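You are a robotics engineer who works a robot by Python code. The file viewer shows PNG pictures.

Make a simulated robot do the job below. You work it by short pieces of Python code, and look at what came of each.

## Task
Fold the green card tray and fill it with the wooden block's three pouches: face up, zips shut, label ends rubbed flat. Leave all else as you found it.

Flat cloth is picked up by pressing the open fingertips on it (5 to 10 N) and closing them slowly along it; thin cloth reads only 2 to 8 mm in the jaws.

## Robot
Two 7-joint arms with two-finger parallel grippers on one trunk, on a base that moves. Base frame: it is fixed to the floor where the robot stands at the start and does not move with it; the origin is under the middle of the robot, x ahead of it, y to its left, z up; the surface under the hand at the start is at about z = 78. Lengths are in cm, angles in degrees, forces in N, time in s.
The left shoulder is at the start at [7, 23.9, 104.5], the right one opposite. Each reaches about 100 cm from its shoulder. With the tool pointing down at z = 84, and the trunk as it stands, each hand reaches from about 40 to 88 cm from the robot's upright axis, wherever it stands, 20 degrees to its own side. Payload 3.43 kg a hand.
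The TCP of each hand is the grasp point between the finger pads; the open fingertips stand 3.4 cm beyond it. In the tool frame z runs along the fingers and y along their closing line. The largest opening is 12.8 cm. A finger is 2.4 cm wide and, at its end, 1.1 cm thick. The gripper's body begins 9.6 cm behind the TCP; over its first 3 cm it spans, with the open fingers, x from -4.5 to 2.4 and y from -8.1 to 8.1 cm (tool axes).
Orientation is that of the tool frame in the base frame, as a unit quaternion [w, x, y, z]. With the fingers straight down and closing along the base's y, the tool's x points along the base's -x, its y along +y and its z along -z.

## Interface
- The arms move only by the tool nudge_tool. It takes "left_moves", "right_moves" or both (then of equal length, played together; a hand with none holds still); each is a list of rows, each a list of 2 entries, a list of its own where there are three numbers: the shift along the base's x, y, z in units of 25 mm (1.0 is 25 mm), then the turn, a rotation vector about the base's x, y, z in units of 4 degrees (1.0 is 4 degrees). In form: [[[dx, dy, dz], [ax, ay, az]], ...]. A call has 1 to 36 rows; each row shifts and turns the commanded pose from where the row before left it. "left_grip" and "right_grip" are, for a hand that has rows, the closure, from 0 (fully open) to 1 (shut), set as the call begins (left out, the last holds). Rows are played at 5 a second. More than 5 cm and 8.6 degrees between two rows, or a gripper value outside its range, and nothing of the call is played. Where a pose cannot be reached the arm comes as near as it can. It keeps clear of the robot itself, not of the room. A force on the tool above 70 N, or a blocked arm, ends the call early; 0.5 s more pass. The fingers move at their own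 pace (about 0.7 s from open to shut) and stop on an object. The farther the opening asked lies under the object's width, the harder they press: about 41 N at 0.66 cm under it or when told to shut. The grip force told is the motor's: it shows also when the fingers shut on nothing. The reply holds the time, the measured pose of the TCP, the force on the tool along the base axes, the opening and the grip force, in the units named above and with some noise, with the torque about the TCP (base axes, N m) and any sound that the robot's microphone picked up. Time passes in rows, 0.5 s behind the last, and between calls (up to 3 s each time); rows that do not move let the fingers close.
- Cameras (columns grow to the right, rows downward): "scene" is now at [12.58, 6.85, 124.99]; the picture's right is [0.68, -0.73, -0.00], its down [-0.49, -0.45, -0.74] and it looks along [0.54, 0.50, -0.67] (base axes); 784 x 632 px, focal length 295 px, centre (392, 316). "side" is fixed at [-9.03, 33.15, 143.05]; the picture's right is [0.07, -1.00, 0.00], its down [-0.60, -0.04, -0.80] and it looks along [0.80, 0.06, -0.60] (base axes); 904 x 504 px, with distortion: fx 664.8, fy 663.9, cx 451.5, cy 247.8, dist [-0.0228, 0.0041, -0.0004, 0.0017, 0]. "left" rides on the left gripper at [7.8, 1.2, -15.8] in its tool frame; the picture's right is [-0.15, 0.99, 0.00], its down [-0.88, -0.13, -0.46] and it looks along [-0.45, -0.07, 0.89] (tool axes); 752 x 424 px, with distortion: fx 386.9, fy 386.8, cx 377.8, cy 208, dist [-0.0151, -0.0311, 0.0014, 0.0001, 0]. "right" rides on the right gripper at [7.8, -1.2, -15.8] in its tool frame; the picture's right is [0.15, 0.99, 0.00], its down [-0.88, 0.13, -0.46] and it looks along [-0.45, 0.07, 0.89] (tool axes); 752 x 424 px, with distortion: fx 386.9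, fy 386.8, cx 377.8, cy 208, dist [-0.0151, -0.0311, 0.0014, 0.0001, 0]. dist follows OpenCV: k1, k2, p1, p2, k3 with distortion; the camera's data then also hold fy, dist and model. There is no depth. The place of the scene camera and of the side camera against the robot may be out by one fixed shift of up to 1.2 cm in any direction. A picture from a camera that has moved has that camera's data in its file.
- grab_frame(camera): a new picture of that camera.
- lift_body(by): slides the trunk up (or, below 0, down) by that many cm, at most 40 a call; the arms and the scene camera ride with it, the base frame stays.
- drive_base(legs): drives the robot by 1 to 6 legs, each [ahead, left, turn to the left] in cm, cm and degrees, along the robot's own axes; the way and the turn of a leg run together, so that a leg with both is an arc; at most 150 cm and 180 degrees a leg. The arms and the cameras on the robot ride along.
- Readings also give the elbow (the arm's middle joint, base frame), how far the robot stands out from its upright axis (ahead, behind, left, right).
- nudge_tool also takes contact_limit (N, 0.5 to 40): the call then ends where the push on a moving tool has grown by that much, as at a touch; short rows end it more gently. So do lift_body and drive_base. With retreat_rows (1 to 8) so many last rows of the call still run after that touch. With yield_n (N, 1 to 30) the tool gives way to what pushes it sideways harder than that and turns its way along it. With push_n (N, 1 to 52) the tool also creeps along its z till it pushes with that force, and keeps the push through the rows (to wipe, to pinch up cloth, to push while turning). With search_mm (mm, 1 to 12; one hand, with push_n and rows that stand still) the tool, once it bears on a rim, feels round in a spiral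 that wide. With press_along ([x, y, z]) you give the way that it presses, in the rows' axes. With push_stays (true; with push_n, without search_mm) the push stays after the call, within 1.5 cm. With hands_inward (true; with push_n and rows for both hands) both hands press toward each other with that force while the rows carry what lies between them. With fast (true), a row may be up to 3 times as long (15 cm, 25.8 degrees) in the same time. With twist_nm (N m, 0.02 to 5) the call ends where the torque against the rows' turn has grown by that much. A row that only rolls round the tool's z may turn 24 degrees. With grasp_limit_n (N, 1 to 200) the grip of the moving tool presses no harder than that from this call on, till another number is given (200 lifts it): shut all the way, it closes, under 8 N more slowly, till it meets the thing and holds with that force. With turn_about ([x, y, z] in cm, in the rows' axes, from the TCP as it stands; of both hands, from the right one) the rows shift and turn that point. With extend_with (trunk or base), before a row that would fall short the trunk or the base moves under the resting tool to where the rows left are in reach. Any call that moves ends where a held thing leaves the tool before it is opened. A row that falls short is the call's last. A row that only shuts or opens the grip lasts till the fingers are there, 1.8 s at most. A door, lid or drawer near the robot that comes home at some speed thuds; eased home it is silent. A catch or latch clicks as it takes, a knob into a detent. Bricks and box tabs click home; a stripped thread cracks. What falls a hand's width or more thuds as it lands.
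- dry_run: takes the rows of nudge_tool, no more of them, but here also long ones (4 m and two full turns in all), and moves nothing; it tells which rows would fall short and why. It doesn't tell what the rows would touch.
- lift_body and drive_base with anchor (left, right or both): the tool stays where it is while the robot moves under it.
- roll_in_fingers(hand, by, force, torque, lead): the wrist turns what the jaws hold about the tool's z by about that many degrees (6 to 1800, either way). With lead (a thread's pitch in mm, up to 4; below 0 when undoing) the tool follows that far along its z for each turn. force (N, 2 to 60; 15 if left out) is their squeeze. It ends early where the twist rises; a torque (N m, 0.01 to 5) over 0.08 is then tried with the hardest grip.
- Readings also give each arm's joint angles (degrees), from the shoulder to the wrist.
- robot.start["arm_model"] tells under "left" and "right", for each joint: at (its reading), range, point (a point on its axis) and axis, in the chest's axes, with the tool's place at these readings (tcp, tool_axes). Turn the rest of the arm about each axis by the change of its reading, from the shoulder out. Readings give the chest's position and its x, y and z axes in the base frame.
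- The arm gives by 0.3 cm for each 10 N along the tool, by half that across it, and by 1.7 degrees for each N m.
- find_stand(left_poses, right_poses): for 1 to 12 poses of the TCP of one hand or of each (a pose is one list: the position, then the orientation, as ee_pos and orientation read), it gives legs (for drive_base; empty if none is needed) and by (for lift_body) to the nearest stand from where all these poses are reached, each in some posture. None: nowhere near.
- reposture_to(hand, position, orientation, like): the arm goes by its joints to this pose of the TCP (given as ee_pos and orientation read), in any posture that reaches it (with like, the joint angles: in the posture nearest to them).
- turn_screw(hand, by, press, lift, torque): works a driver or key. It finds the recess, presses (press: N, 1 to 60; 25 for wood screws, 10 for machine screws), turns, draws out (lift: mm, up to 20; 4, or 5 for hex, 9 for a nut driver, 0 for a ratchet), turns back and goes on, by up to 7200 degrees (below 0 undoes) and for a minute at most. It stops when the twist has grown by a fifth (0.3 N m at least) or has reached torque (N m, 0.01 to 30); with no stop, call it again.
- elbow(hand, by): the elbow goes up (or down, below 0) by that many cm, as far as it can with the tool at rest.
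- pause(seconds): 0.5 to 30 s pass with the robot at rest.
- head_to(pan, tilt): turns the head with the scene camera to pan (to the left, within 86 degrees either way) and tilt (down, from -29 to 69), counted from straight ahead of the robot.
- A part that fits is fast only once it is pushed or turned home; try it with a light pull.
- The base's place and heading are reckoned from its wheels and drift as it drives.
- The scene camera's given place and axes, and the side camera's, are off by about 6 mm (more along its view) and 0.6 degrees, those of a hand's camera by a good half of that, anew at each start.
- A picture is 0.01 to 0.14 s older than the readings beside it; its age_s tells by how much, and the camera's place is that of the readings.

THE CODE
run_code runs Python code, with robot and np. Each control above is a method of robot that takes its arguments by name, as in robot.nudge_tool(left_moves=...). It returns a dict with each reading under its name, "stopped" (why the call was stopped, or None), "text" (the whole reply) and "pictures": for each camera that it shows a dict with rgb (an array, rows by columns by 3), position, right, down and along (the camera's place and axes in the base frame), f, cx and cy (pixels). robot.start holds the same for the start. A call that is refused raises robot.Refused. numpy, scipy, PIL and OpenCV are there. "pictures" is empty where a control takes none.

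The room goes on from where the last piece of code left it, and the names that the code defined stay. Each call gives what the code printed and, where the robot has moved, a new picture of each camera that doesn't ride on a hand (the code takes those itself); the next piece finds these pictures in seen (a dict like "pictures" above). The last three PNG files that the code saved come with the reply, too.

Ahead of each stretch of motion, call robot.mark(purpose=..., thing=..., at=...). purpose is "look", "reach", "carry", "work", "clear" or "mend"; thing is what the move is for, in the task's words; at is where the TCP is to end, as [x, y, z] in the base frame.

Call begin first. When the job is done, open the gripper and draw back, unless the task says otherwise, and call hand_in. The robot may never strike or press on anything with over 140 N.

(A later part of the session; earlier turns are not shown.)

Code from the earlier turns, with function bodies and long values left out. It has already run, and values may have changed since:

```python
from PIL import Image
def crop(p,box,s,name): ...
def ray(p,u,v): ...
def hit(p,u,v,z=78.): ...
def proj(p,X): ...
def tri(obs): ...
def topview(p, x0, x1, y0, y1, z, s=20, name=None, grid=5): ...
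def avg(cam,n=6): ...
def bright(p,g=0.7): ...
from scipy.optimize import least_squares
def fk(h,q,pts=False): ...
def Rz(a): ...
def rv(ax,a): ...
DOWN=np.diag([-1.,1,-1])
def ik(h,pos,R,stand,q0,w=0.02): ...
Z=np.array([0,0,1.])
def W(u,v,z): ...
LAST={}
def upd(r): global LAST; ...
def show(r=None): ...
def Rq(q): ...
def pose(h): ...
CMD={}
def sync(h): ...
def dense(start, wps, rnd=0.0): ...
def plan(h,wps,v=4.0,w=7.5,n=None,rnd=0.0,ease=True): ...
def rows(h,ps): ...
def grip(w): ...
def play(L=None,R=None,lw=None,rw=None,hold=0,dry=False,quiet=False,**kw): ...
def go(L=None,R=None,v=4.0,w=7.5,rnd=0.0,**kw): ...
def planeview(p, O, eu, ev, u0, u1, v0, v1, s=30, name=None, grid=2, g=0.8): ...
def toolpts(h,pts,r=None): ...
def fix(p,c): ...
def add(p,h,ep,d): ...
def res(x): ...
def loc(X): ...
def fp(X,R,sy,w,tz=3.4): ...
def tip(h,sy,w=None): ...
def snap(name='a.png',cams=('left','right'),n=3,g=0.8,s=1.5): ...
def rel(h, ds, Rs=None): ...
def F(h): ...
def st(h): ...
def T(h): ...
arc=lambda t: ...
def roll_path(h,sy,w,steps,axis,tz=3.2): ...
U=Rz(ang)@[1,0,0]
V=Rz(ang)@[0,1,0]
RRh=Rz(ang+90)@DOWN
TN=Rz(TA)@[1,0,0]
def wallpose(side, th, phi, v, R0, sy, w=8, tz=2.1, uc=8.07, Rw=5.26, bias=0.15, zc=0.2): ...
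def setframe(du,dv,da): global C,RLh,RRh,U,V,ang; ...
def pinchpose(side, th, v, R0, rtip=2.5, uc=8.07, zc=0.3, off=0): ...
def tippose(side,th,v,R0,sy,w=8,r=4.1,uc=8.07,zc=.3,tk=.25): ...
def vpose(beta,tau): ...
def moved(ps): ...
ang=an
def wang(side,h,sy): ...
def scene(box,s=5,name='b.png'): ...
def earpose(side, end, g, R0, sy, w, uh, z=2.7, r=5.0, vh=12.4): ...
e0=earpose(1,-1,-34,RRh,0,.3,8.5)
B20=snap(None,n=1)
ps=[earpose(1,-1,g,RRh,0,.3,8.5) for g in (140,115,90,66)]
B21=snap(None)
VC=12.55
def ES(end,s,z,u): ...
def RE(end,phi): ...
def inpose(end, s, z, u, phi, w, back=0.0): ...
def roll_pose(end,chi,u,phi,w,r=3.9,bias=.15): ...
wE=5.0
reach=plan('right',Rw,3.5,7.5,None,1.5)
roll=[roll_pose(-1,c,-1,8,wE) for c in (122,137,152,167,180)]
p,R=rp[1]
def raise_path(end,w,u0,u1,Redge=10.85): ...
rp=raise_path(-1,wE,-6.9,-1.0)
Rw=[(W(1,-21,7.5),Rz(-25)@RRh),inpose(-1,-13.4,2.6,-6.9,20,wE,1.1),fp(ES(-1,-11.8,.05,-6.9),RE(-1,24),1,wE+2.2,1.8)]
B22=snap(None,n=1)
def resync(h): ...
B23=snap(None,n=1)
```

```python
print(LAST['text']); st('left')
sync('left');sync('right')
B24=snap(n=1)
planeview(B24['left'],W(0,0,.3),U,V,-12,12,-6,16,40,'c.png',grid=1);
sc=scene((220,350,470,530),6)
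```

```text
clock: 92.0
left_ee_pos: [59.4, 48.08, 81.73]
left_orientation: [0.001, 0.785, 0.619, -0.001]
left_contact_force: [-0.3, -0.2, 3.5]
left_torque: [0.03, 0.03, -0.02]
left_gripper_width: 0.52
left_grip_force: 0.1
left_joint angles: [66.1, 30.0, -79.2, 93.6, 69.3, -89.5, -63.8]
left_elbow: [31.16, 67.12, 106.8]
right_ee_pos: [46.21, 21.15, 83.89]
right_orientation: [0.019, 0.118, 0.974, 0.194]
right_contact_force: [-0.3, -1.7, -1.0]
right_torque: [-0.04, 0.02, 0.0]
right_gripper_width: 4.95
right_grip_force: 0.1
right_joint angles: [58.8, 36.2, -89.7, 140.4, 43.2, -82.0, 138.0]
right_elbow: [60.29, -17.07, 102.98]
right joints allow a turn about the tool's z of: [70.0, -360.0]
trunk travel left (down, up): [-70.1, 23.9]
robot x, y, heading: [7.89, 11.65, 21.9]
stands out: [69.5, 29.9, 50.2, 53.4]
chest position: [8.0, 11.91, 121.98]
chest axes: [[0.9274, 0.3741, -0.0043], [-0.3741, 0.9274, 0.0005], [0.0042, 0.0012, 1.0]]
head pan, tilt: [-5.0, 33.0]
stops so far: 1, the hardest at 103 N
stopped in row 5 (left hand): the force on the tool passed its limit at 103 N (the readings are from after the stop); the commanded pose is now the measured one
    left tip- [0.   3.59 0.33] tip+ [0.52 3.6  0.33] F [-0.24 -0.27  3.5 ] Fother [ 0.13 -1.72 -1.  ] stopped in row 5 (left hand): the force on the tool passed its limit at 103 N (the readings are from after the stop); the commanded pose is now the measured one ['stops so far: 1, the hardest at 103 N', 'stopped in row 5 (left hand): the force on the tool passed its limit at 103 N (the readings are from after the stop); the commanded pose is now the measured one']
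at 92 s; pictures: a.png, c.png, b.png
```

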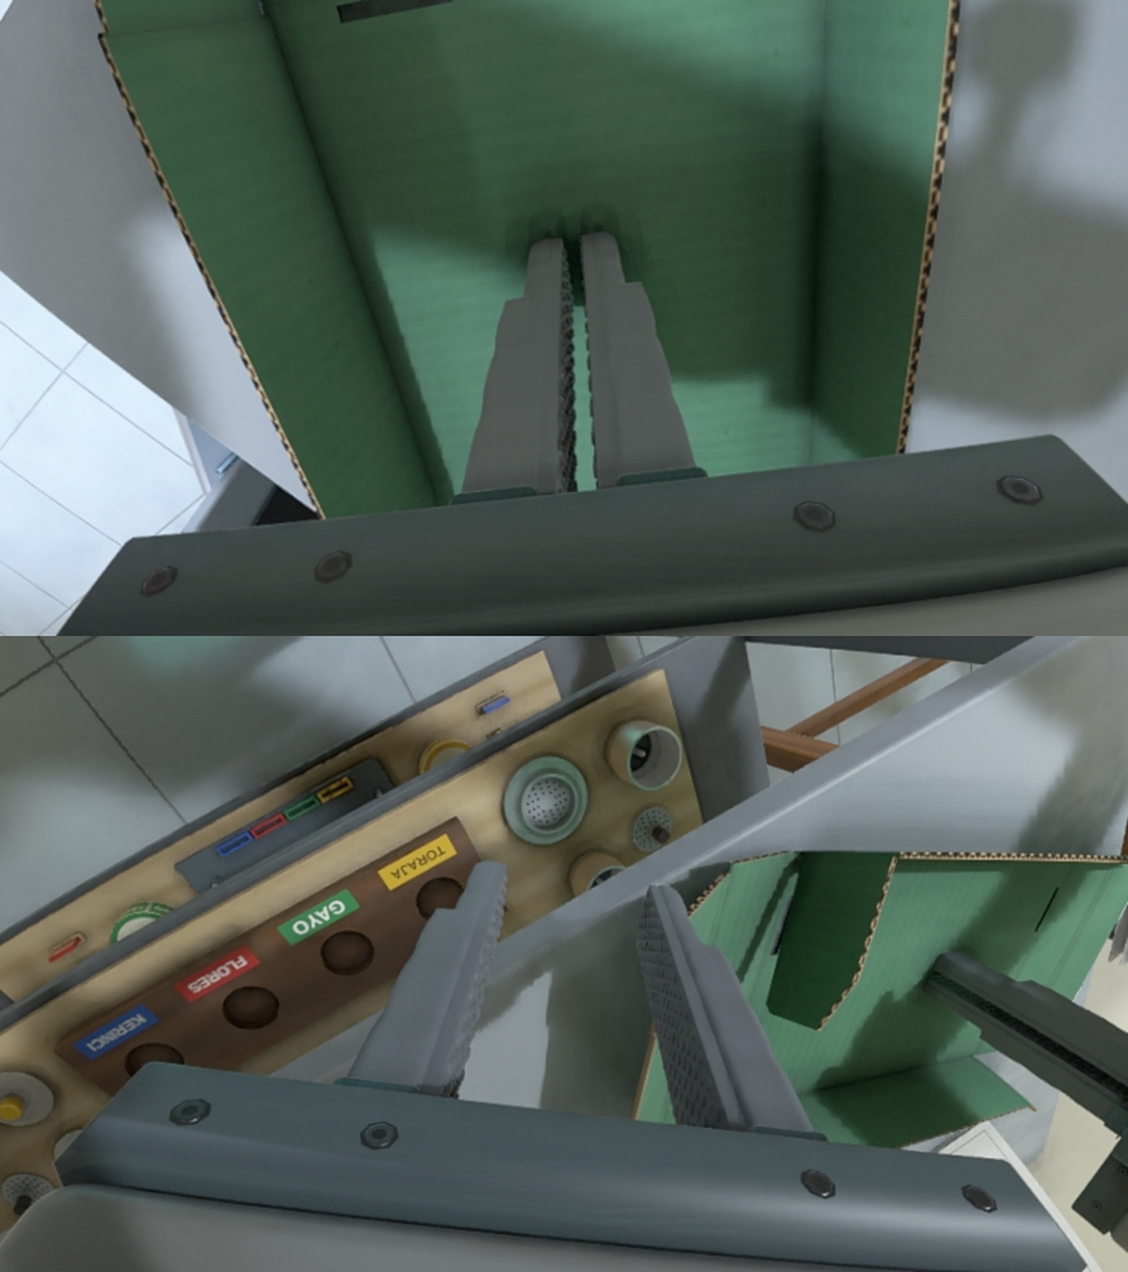

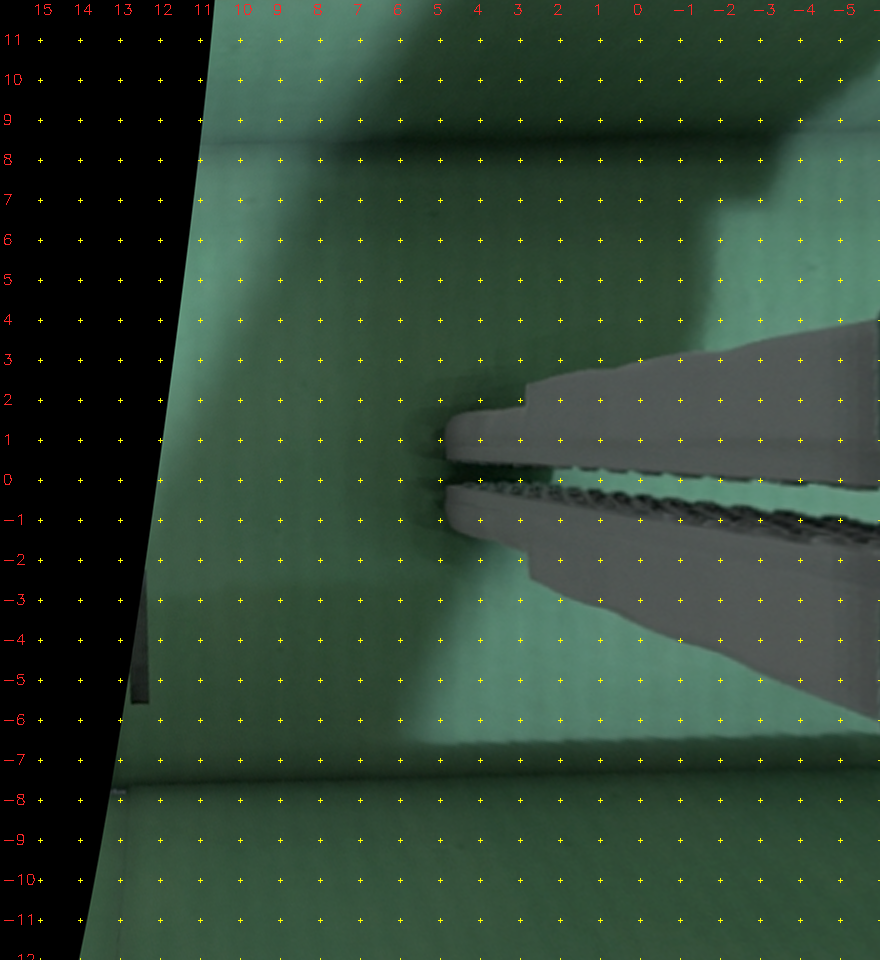

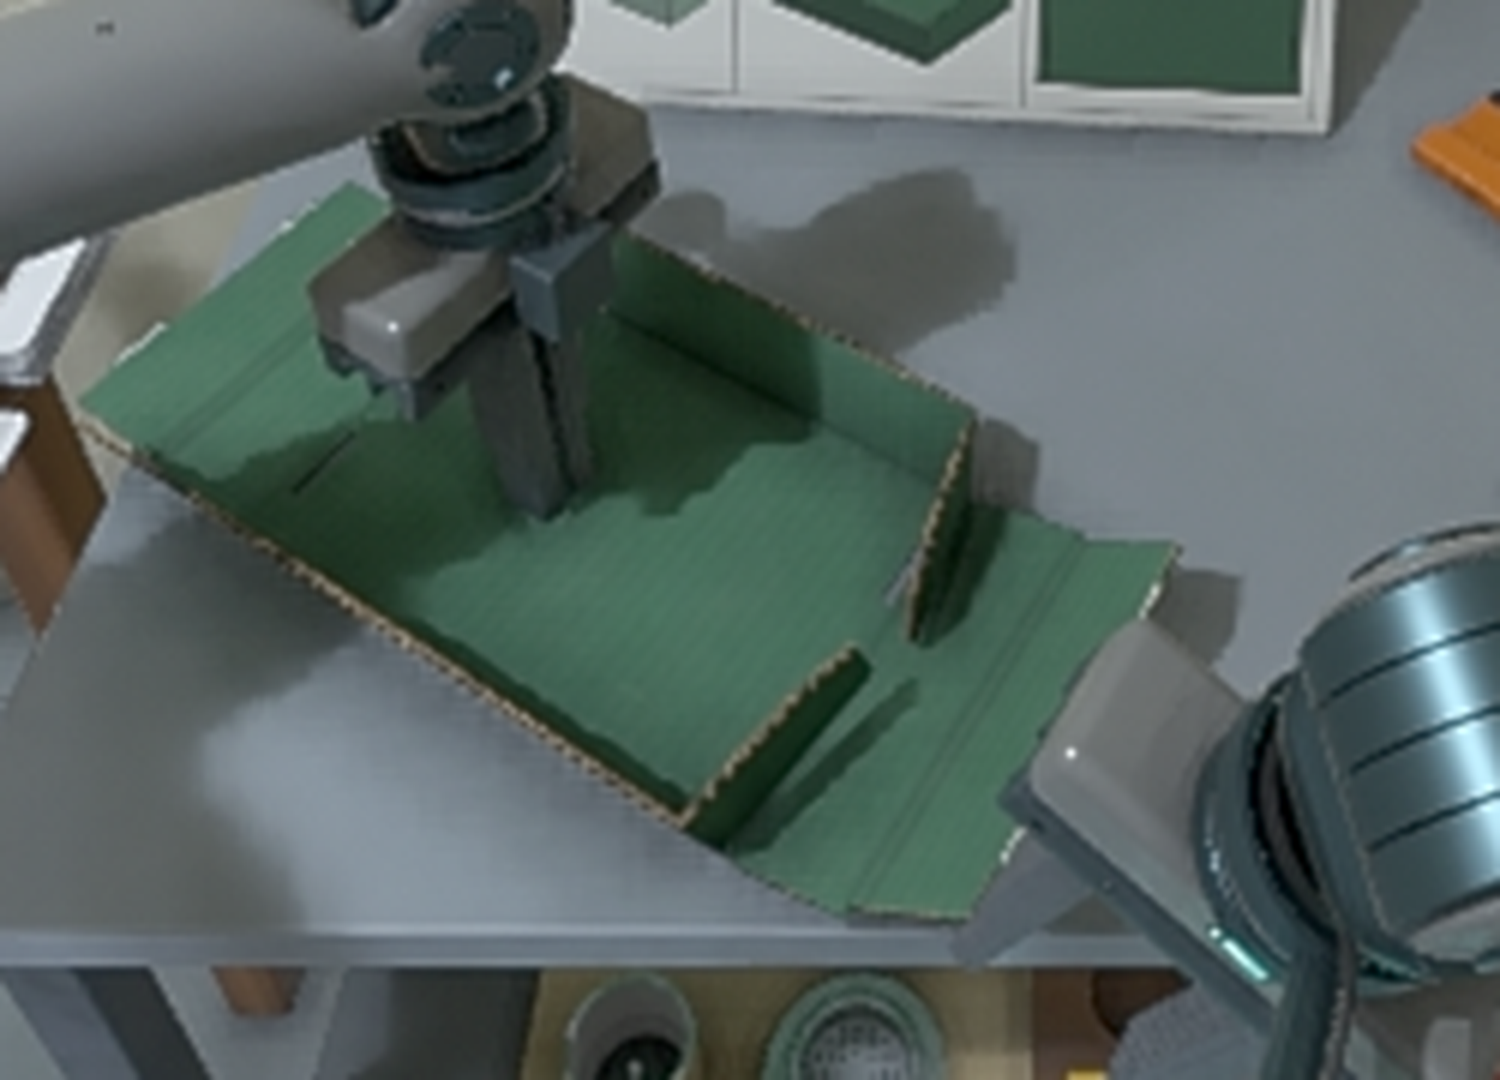

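```python
setframe(.64,.62,1.15)
planeview(B24['right'],W(0,0,.3),U,V,-12,12,-26,4,40,'c.png',grid=1)
# side profile: plane through the flap's near edge
planeview(B24['right'],W(-7.7,0,0),Z,V,-1,10,-26,-8,70,'a.png',grid=1)
print(loc(B24['right']['position']),loc(tip('right',1)),loc(tip('left',1)))
```

```text
[-14.76 -33.41  20.35] [ -7.06 -22.63   3.69] [-0.06  2.98  0.33]
at 92 s; pictures: c.png, a.png
```

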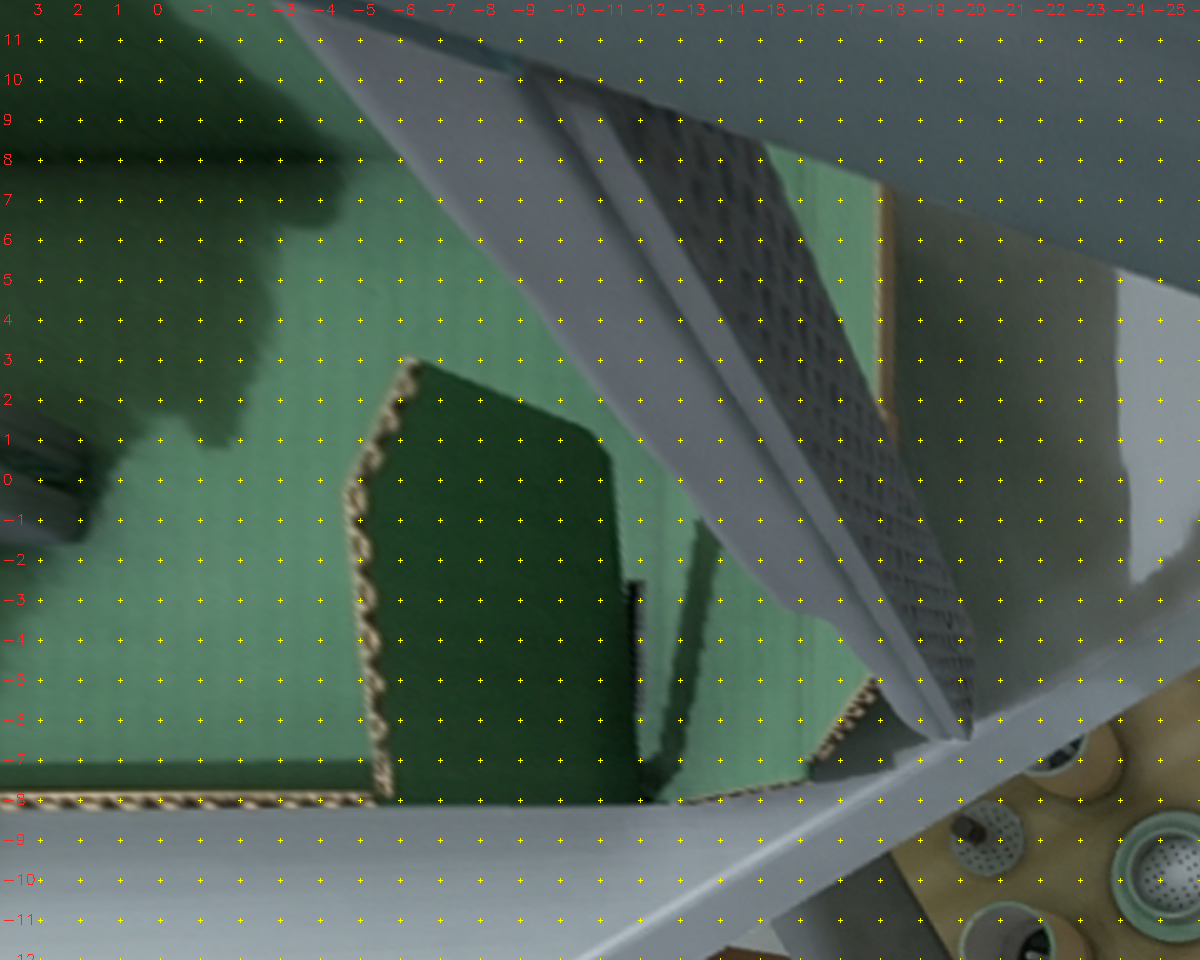

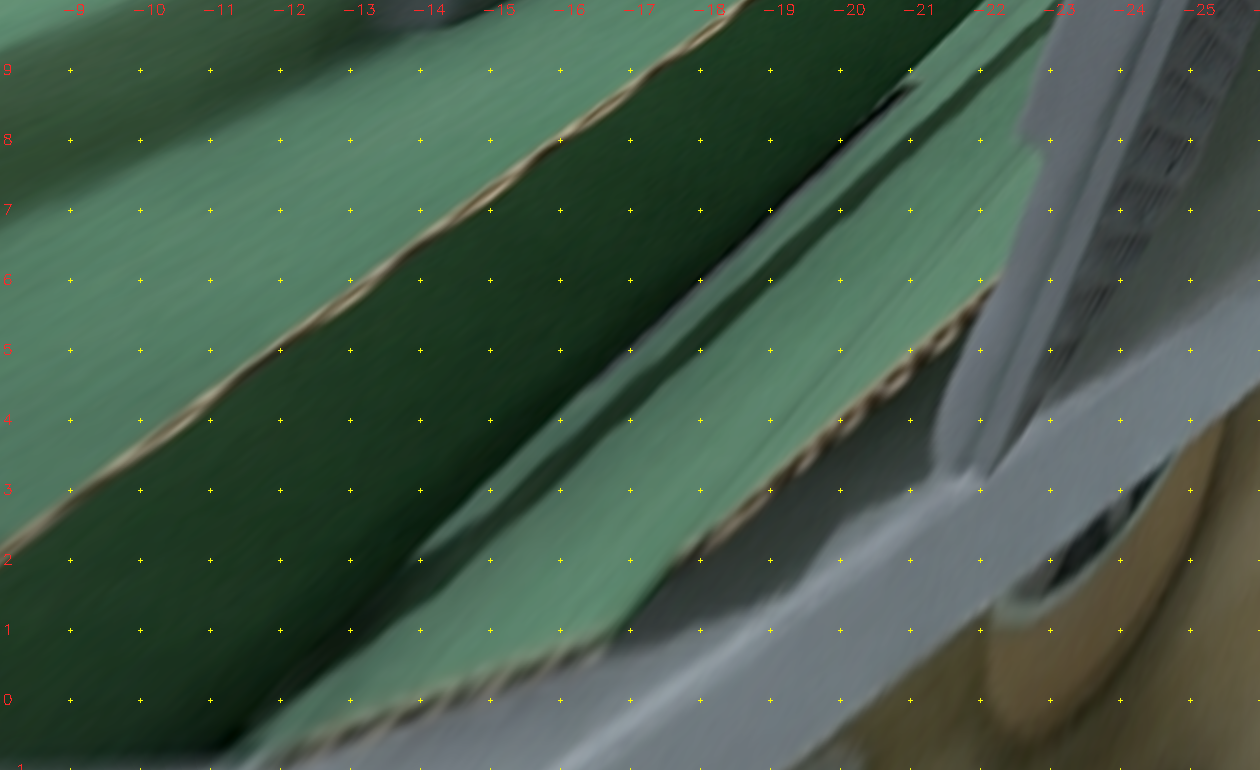

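```python
robot.mark(purpose='mend',thing='green card tray: hold its base down again',at=pose('left')[0].tolist())
play(L=[CMD['left']]*4,push_n=16,push_stays=True,quiet=True); st('left'); st('right')
sync('right')
def hookpose(end,a,r,phi,u,w): 
    t=np.radians(a); return fp(ES(end,-r*np.cos(t),.1+r*np.sin(t),u),RE(end,phi),-end,w+2.2,1.8)
ps=[hookpose(-1,a,r,phi,u,wE) for a,r,phi,u in [(33,10.6,22,-6.8),(38,10.5,21,-6.3),(44,10.4,19,-5.8),(50,10.3,17,-5.2),(56,10.3,15,-4.6),(62,10.3,13,-4),(68,10.3,12,-3.4)]]
robot.mark(purpose='work',thing='green card tray: fold the right end wall up',at=ps[-1][0].tolist())
play(R=ps,quiet=True); st('right')
B25=snap(cams=('right',),n=2,s=2)
sc=scene((220,350,470,530),6)
```

```text
left tip- [-0.63  2.94  0.31] tip+ [-0.11  2.94  0.31] F [-1.98  1.9  16.5 ] Fother [ 1.29 -1.14 -0.8 ] None ['stops so far: 1, the hardest at 103 N']
    right tip- [ -7.11 -27.24   1.9 ] tip+ [ -7.07 -22.67   3.81] F [ 1.29 -1.14 -0.8 ] Fother [-1.98  1.9  16.5 ] None ['stops so far: 1, the hardest at 103 N']
    right tip- [ -3.38 -22.22   6.77] tip+ [ -3.38 -17.37   7.77] F [-2.01 -1.49  0.1 ] Fother [ 0.61  0.45 16.4 ] None ['stops so far: 1, the hardest at 103 N']
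at 95 s; pictures: scene, side, a.png, b.png
```

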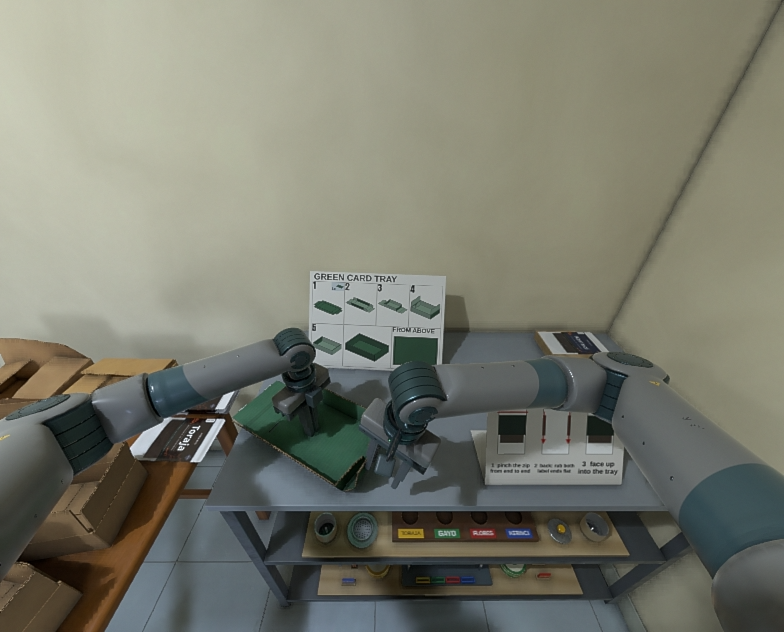

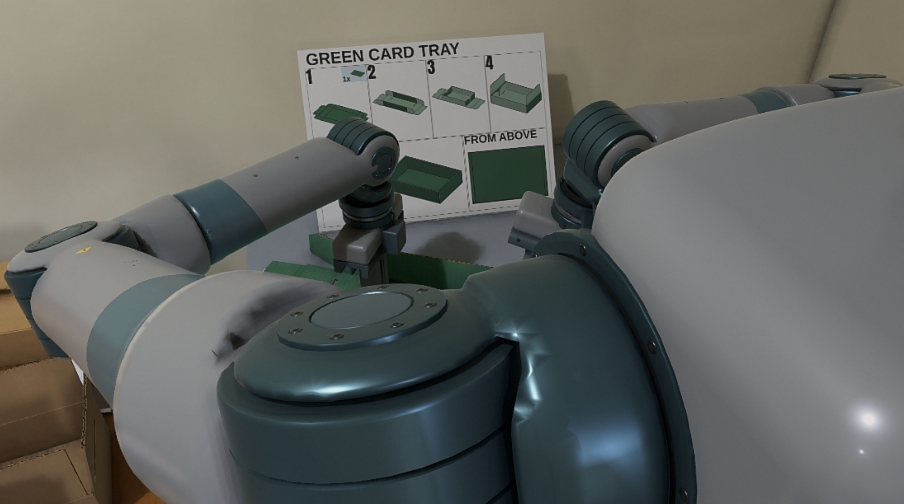

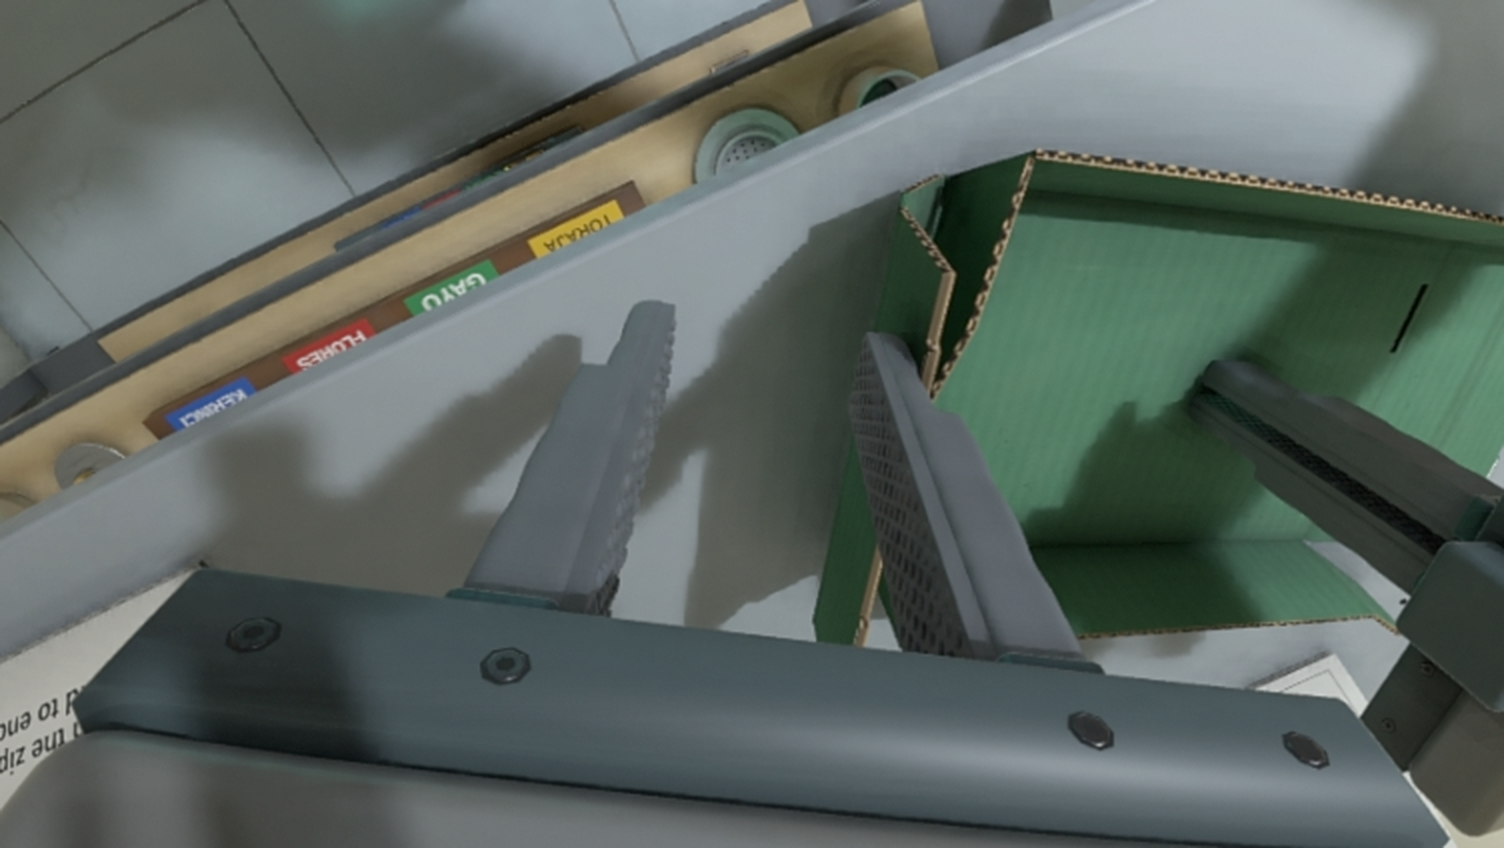

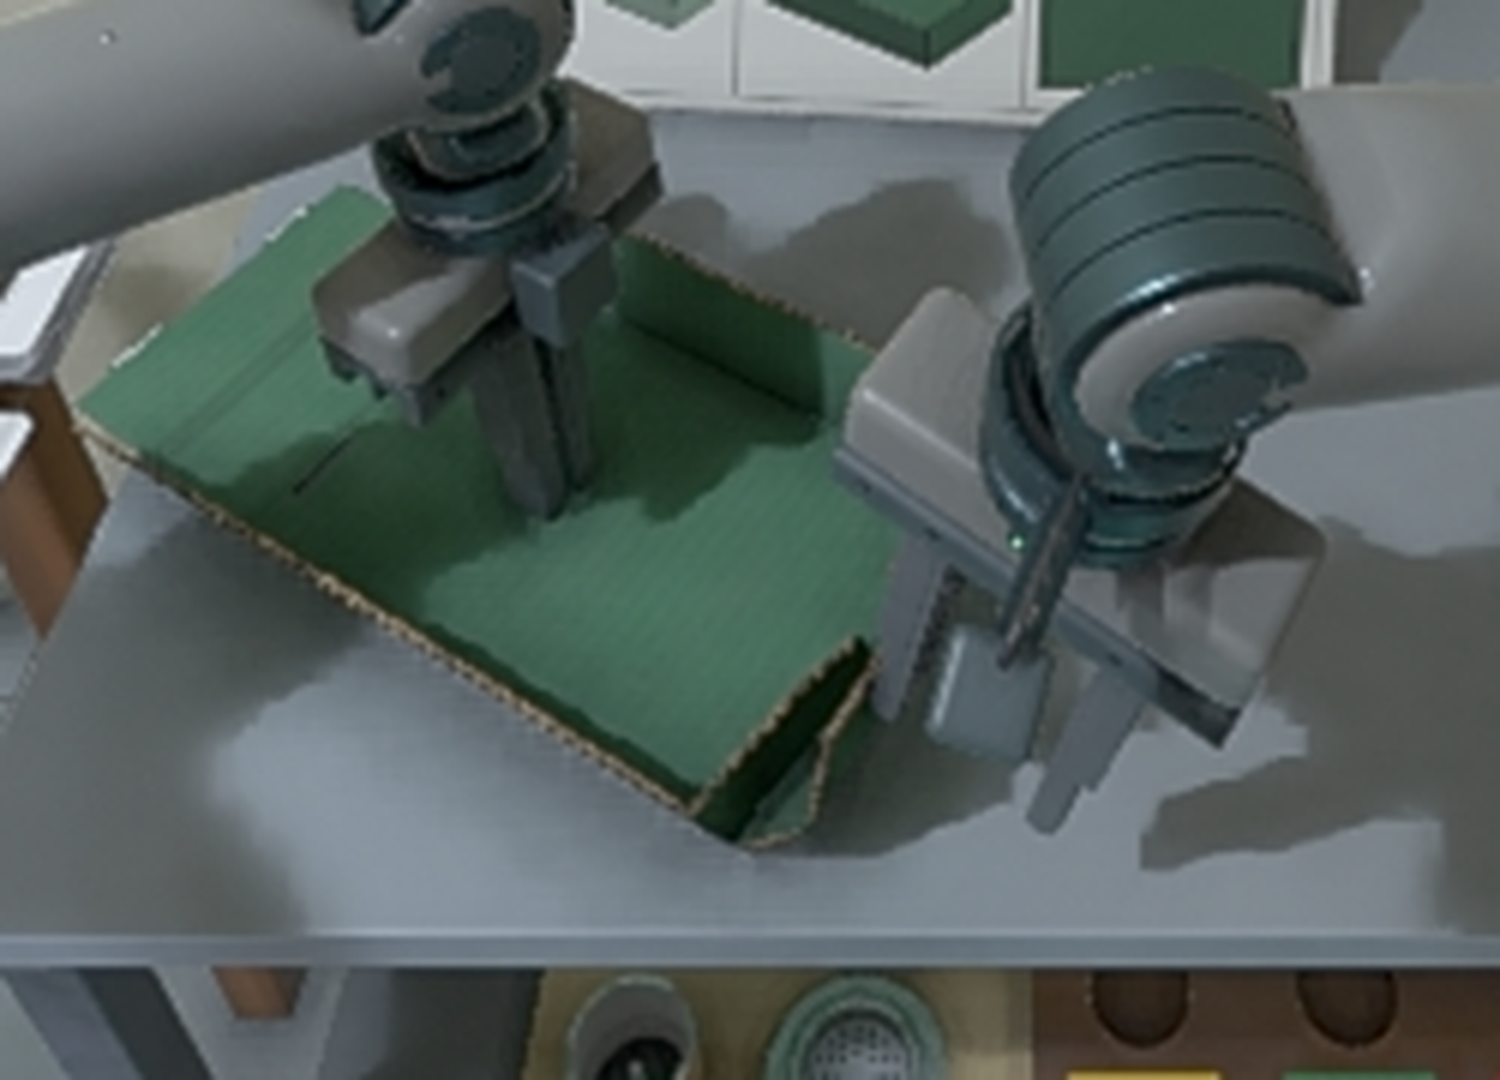

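```python
def mpt(k,x,end=-1):
    du,dv,da,th,b1,b2,tn,tf=x
    e=lambda a:np.array([-np.cos(np.radians(a)),np.sin(np.radians(a))])
    h0=np.array([-.1,.17]);h1=h0+5.3*e(th);h2=h1+.65*e(th+b1);h3=h2+5.05*e(th+b1+b2)
    S=lambda h,u:np.array([u,end*(VC-h[0]),h[1]])
    sg={'N':-1,'F':1}
    if k[0]=='h': l=S([h0,h1,h2,h3][int(k[1])],sg[k[2]]*[8.2,8.2,7.8,7.55][int(k[1])])
    elif k[0]=='w':
        t=np.radians(tn if k[1]=='N' else tf); l=np.array([sg[k[1]]*(8.15+5.3*np.cos(t)),(12.4 if k[2]=='L' else -12.4),.17+5.3*np.sin(t)])
    elif k[0]=='s': l=np.array([sg[k[1]]*4.32,(11.92 if k[2]=='L' else -11.92),.3])
    else: l=np.array(eval(k),float)
    l=Rz(da)@l+[du,dv,0]; return W(*l)
def fit(obs,x0=(0,0,0,50,20,20,76,84),end=-1):
    x0=np.array(x0,float)
    def f(x):
        o=[]
        for p,k,uv in obs:
            if isinstance(k,tuple):
                a,b=proj(p,[mpt(k[0],x,end),mpt(k[1],x,end)]); d=(b-a)/np.linalg.norm(b-a); q=np.array(uv)-a; o.append(d[0]*q[1]-d[1]*q[0])
            else: o+=list(proj(p,mpt(k,x,end))[0]-uv)
        return np.r_[o,(x-x0)/np.array([1,1,3,60,40,40,10,10]),(x[4]-x[5])/20]
    s=least_squares(f,x0); print(dict(zip('du dv da th b1 b2 tn tf'.split(),[round(float(a),2) for a in s.x])),s.fun[:-9].round(1)); return s.x
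p=B25['right']; h=lambda a,b:np.array([a/2-.25,b/2-.25])
x=fit([(p,'h1N',h(905,193)),(p,'h2N',h(904,211)),(p,'h3N',h(951,271)),(p,'wNR',h(1034,155)),(p,'sNL',h(1410,318)),(p,('(8.07,-10,.3)','(8.07,10,.3)'),h(1040,546)),(p,('(8.07,-10,.3)','(8.07,10,.3)'),h(1300,543)),(p,('wNR','wNL'),h(1490,217))])
pl=snap(None,cams=('left',))['left']
planeview(pl,W(0,0,.3),U,V,-12,12,-6,16,40,'c.png',grid=1);
```

```text
{'du': 0.21, 'dv': 0.3, 'da': 1.32, 'th': 55.0, 'b1': 16.66, 'b2': 10.38, 'tn': 71.7, 'tf': 84.0} [ 0.1  0.2 -0.2  0.3  0.   0.1 -0.8 -1.7  1.9 -0.2 -0.8  1.2 -2.1]
at 95 s; pictures: c.png
```

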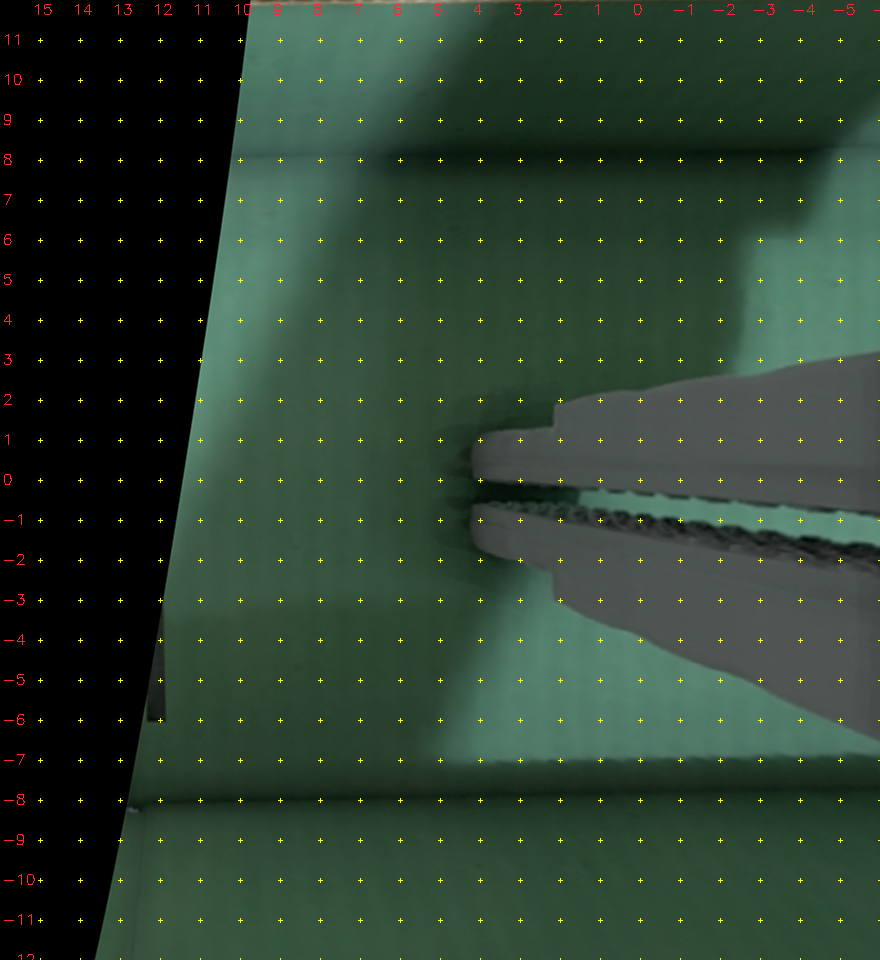

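```python
setframe(.2,.22,1.25)
ue=-3.6
ps=[inpose(-1,s_,z_,ue,phi,wE,.9) for s_,z_,phi in [(-3,8.5,11),(-2,8.95,10),(-1,9.3,9),(0,9.5,8),(1.1,9.55,8)]]+[roll_pose(-1,c,ue,8,wE) for c in (122,135,148)]
robot.mark(purpose='work',thing='green card tray: roll the right inner wall over the ears',at=ps[-1][0].tolist())
play(R=ps,quiet=True); st('right')
B26=snap(cams=('right',),n=2,s=2)
sc=scene((220,350,470,530),6)
```

```text
right tip- [ -3.65 -14.8    7.36] tip+ [-3.63 -9.92  8.03] F [ 1.56 -4.07  1.5 ] Fother [ 1.08  1.66 16.6 ] None ['stops so far: 1, the hardest at 103 N']
at 97 s; pictures: scene, side, a.png, b.png
```

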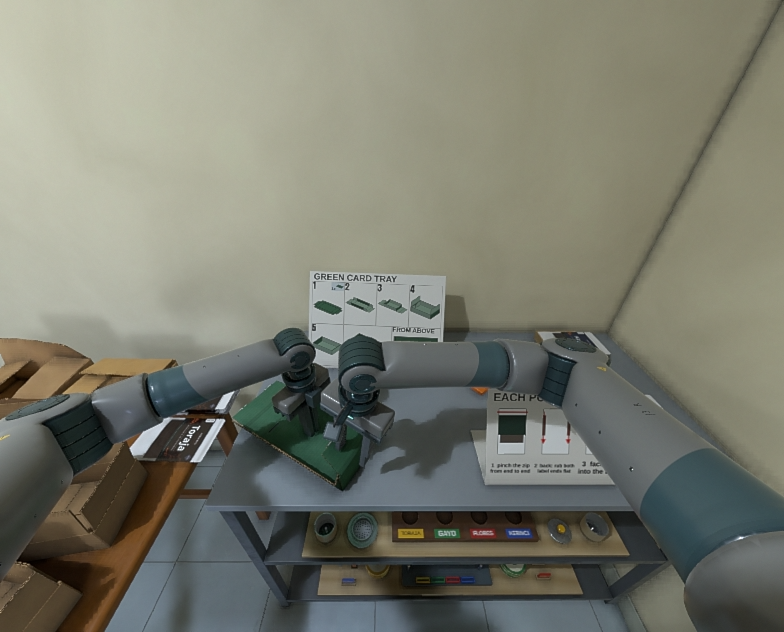

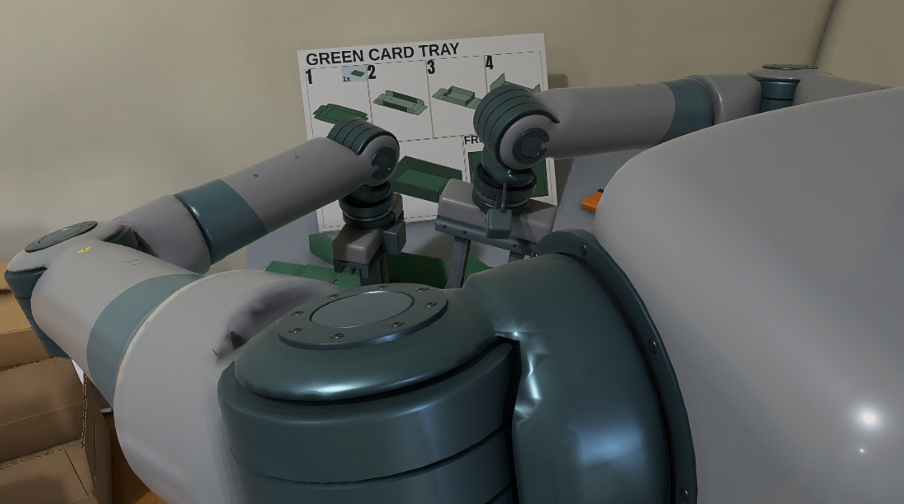

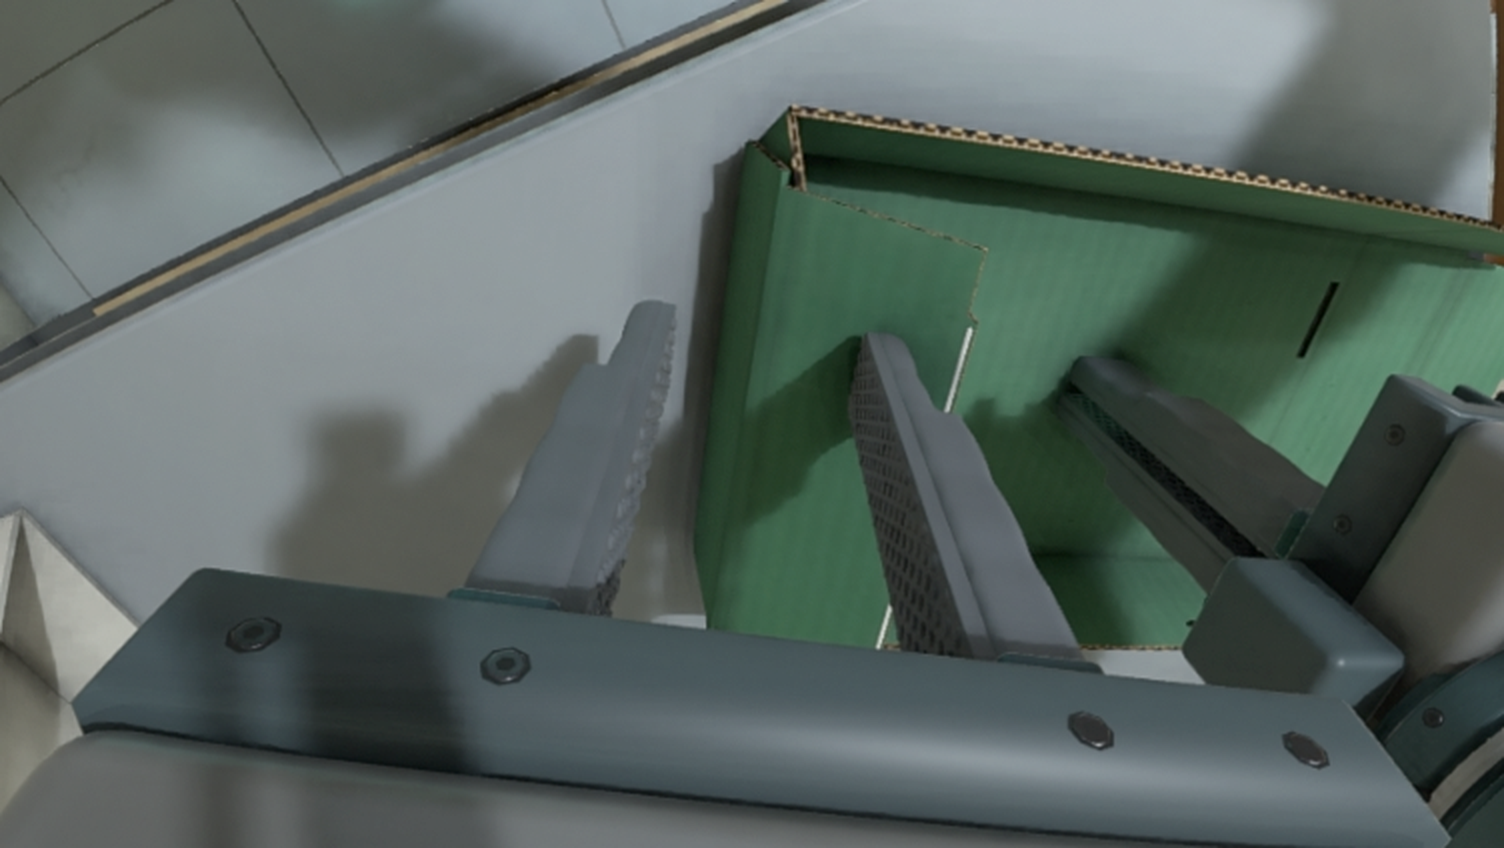

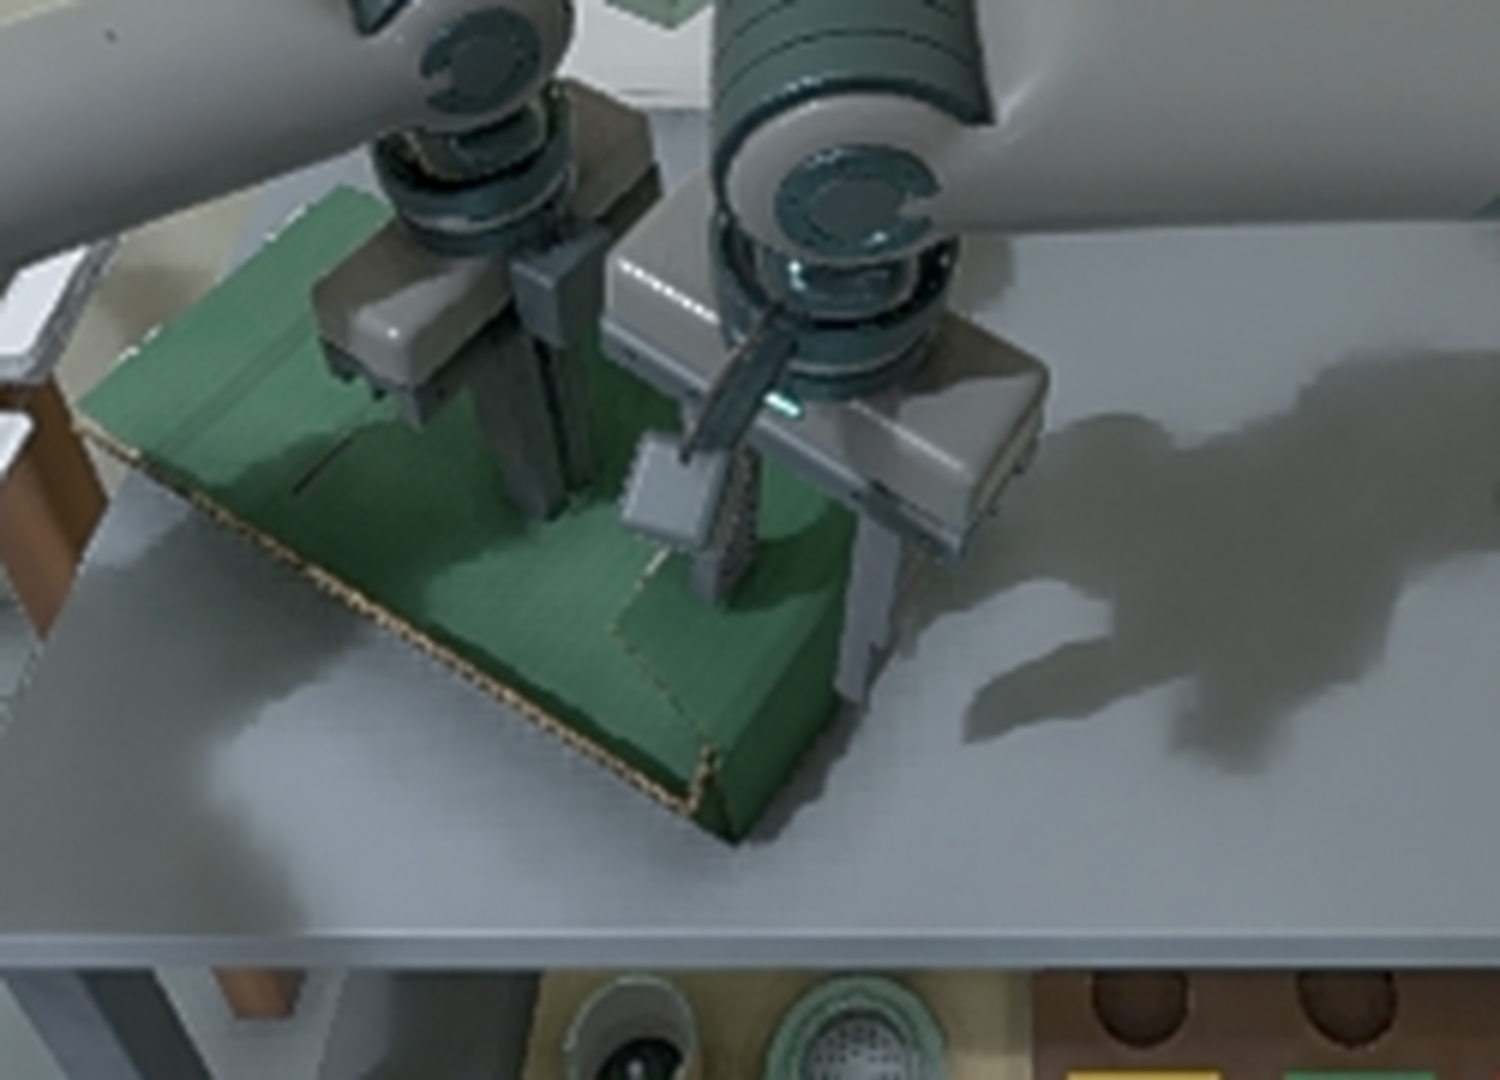

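```python
p=B26['right']
x=fit([(p,'h0N',h(752,142)),(p,'h1N',h(779,166)),(p,'h2N',h(793,187)),(p,'h3N',h(986,249)),(p,'wNR',h(793,107)),(p,'sNL',h(1319,319)),(p,('(8.07,-10,.3)','(8.07,10,.3)'),h(1060,554)),(p,('wNR','wNL'),h(1490,223))],(0,0,0,88,30,30,74,84))
ps=[roll_pose(-1,c,ue,8,wE) for c in (158,168,178)]+[inpose(-1,4.0,5.3,ue,7,wE),inpose(-1,4.05,4.7,ue,6,wE)]
play(R=ps,quiet=True); st('right')
B27=snap(cams=('right',),n=2,s=2)
```

```text
{'du': 0.03, 'dv': 0.23, 'da': -0.21, 'th': 92.06, 'b1': 33.96, 'b2': 22.24, 'tn': 71.96, 'tf': 84.0} [-0.4 -1.5  1.1  1.6  1.4  1.5 -2.5 -2.6 -0.8 -0.4  2.4  1.1 -0.9 -0.4]
    right tip- [ -3.68 -13.48   4.97] tip+ [-3.66 -8.66  5.54] F [  0.63 -11.31  23.4 ] Fother [ 2.45  4.9  15.8 ] None ['stops so far: 1, the hardest at 103 N']
at 99 s; pictures: scene, side, a.png
```

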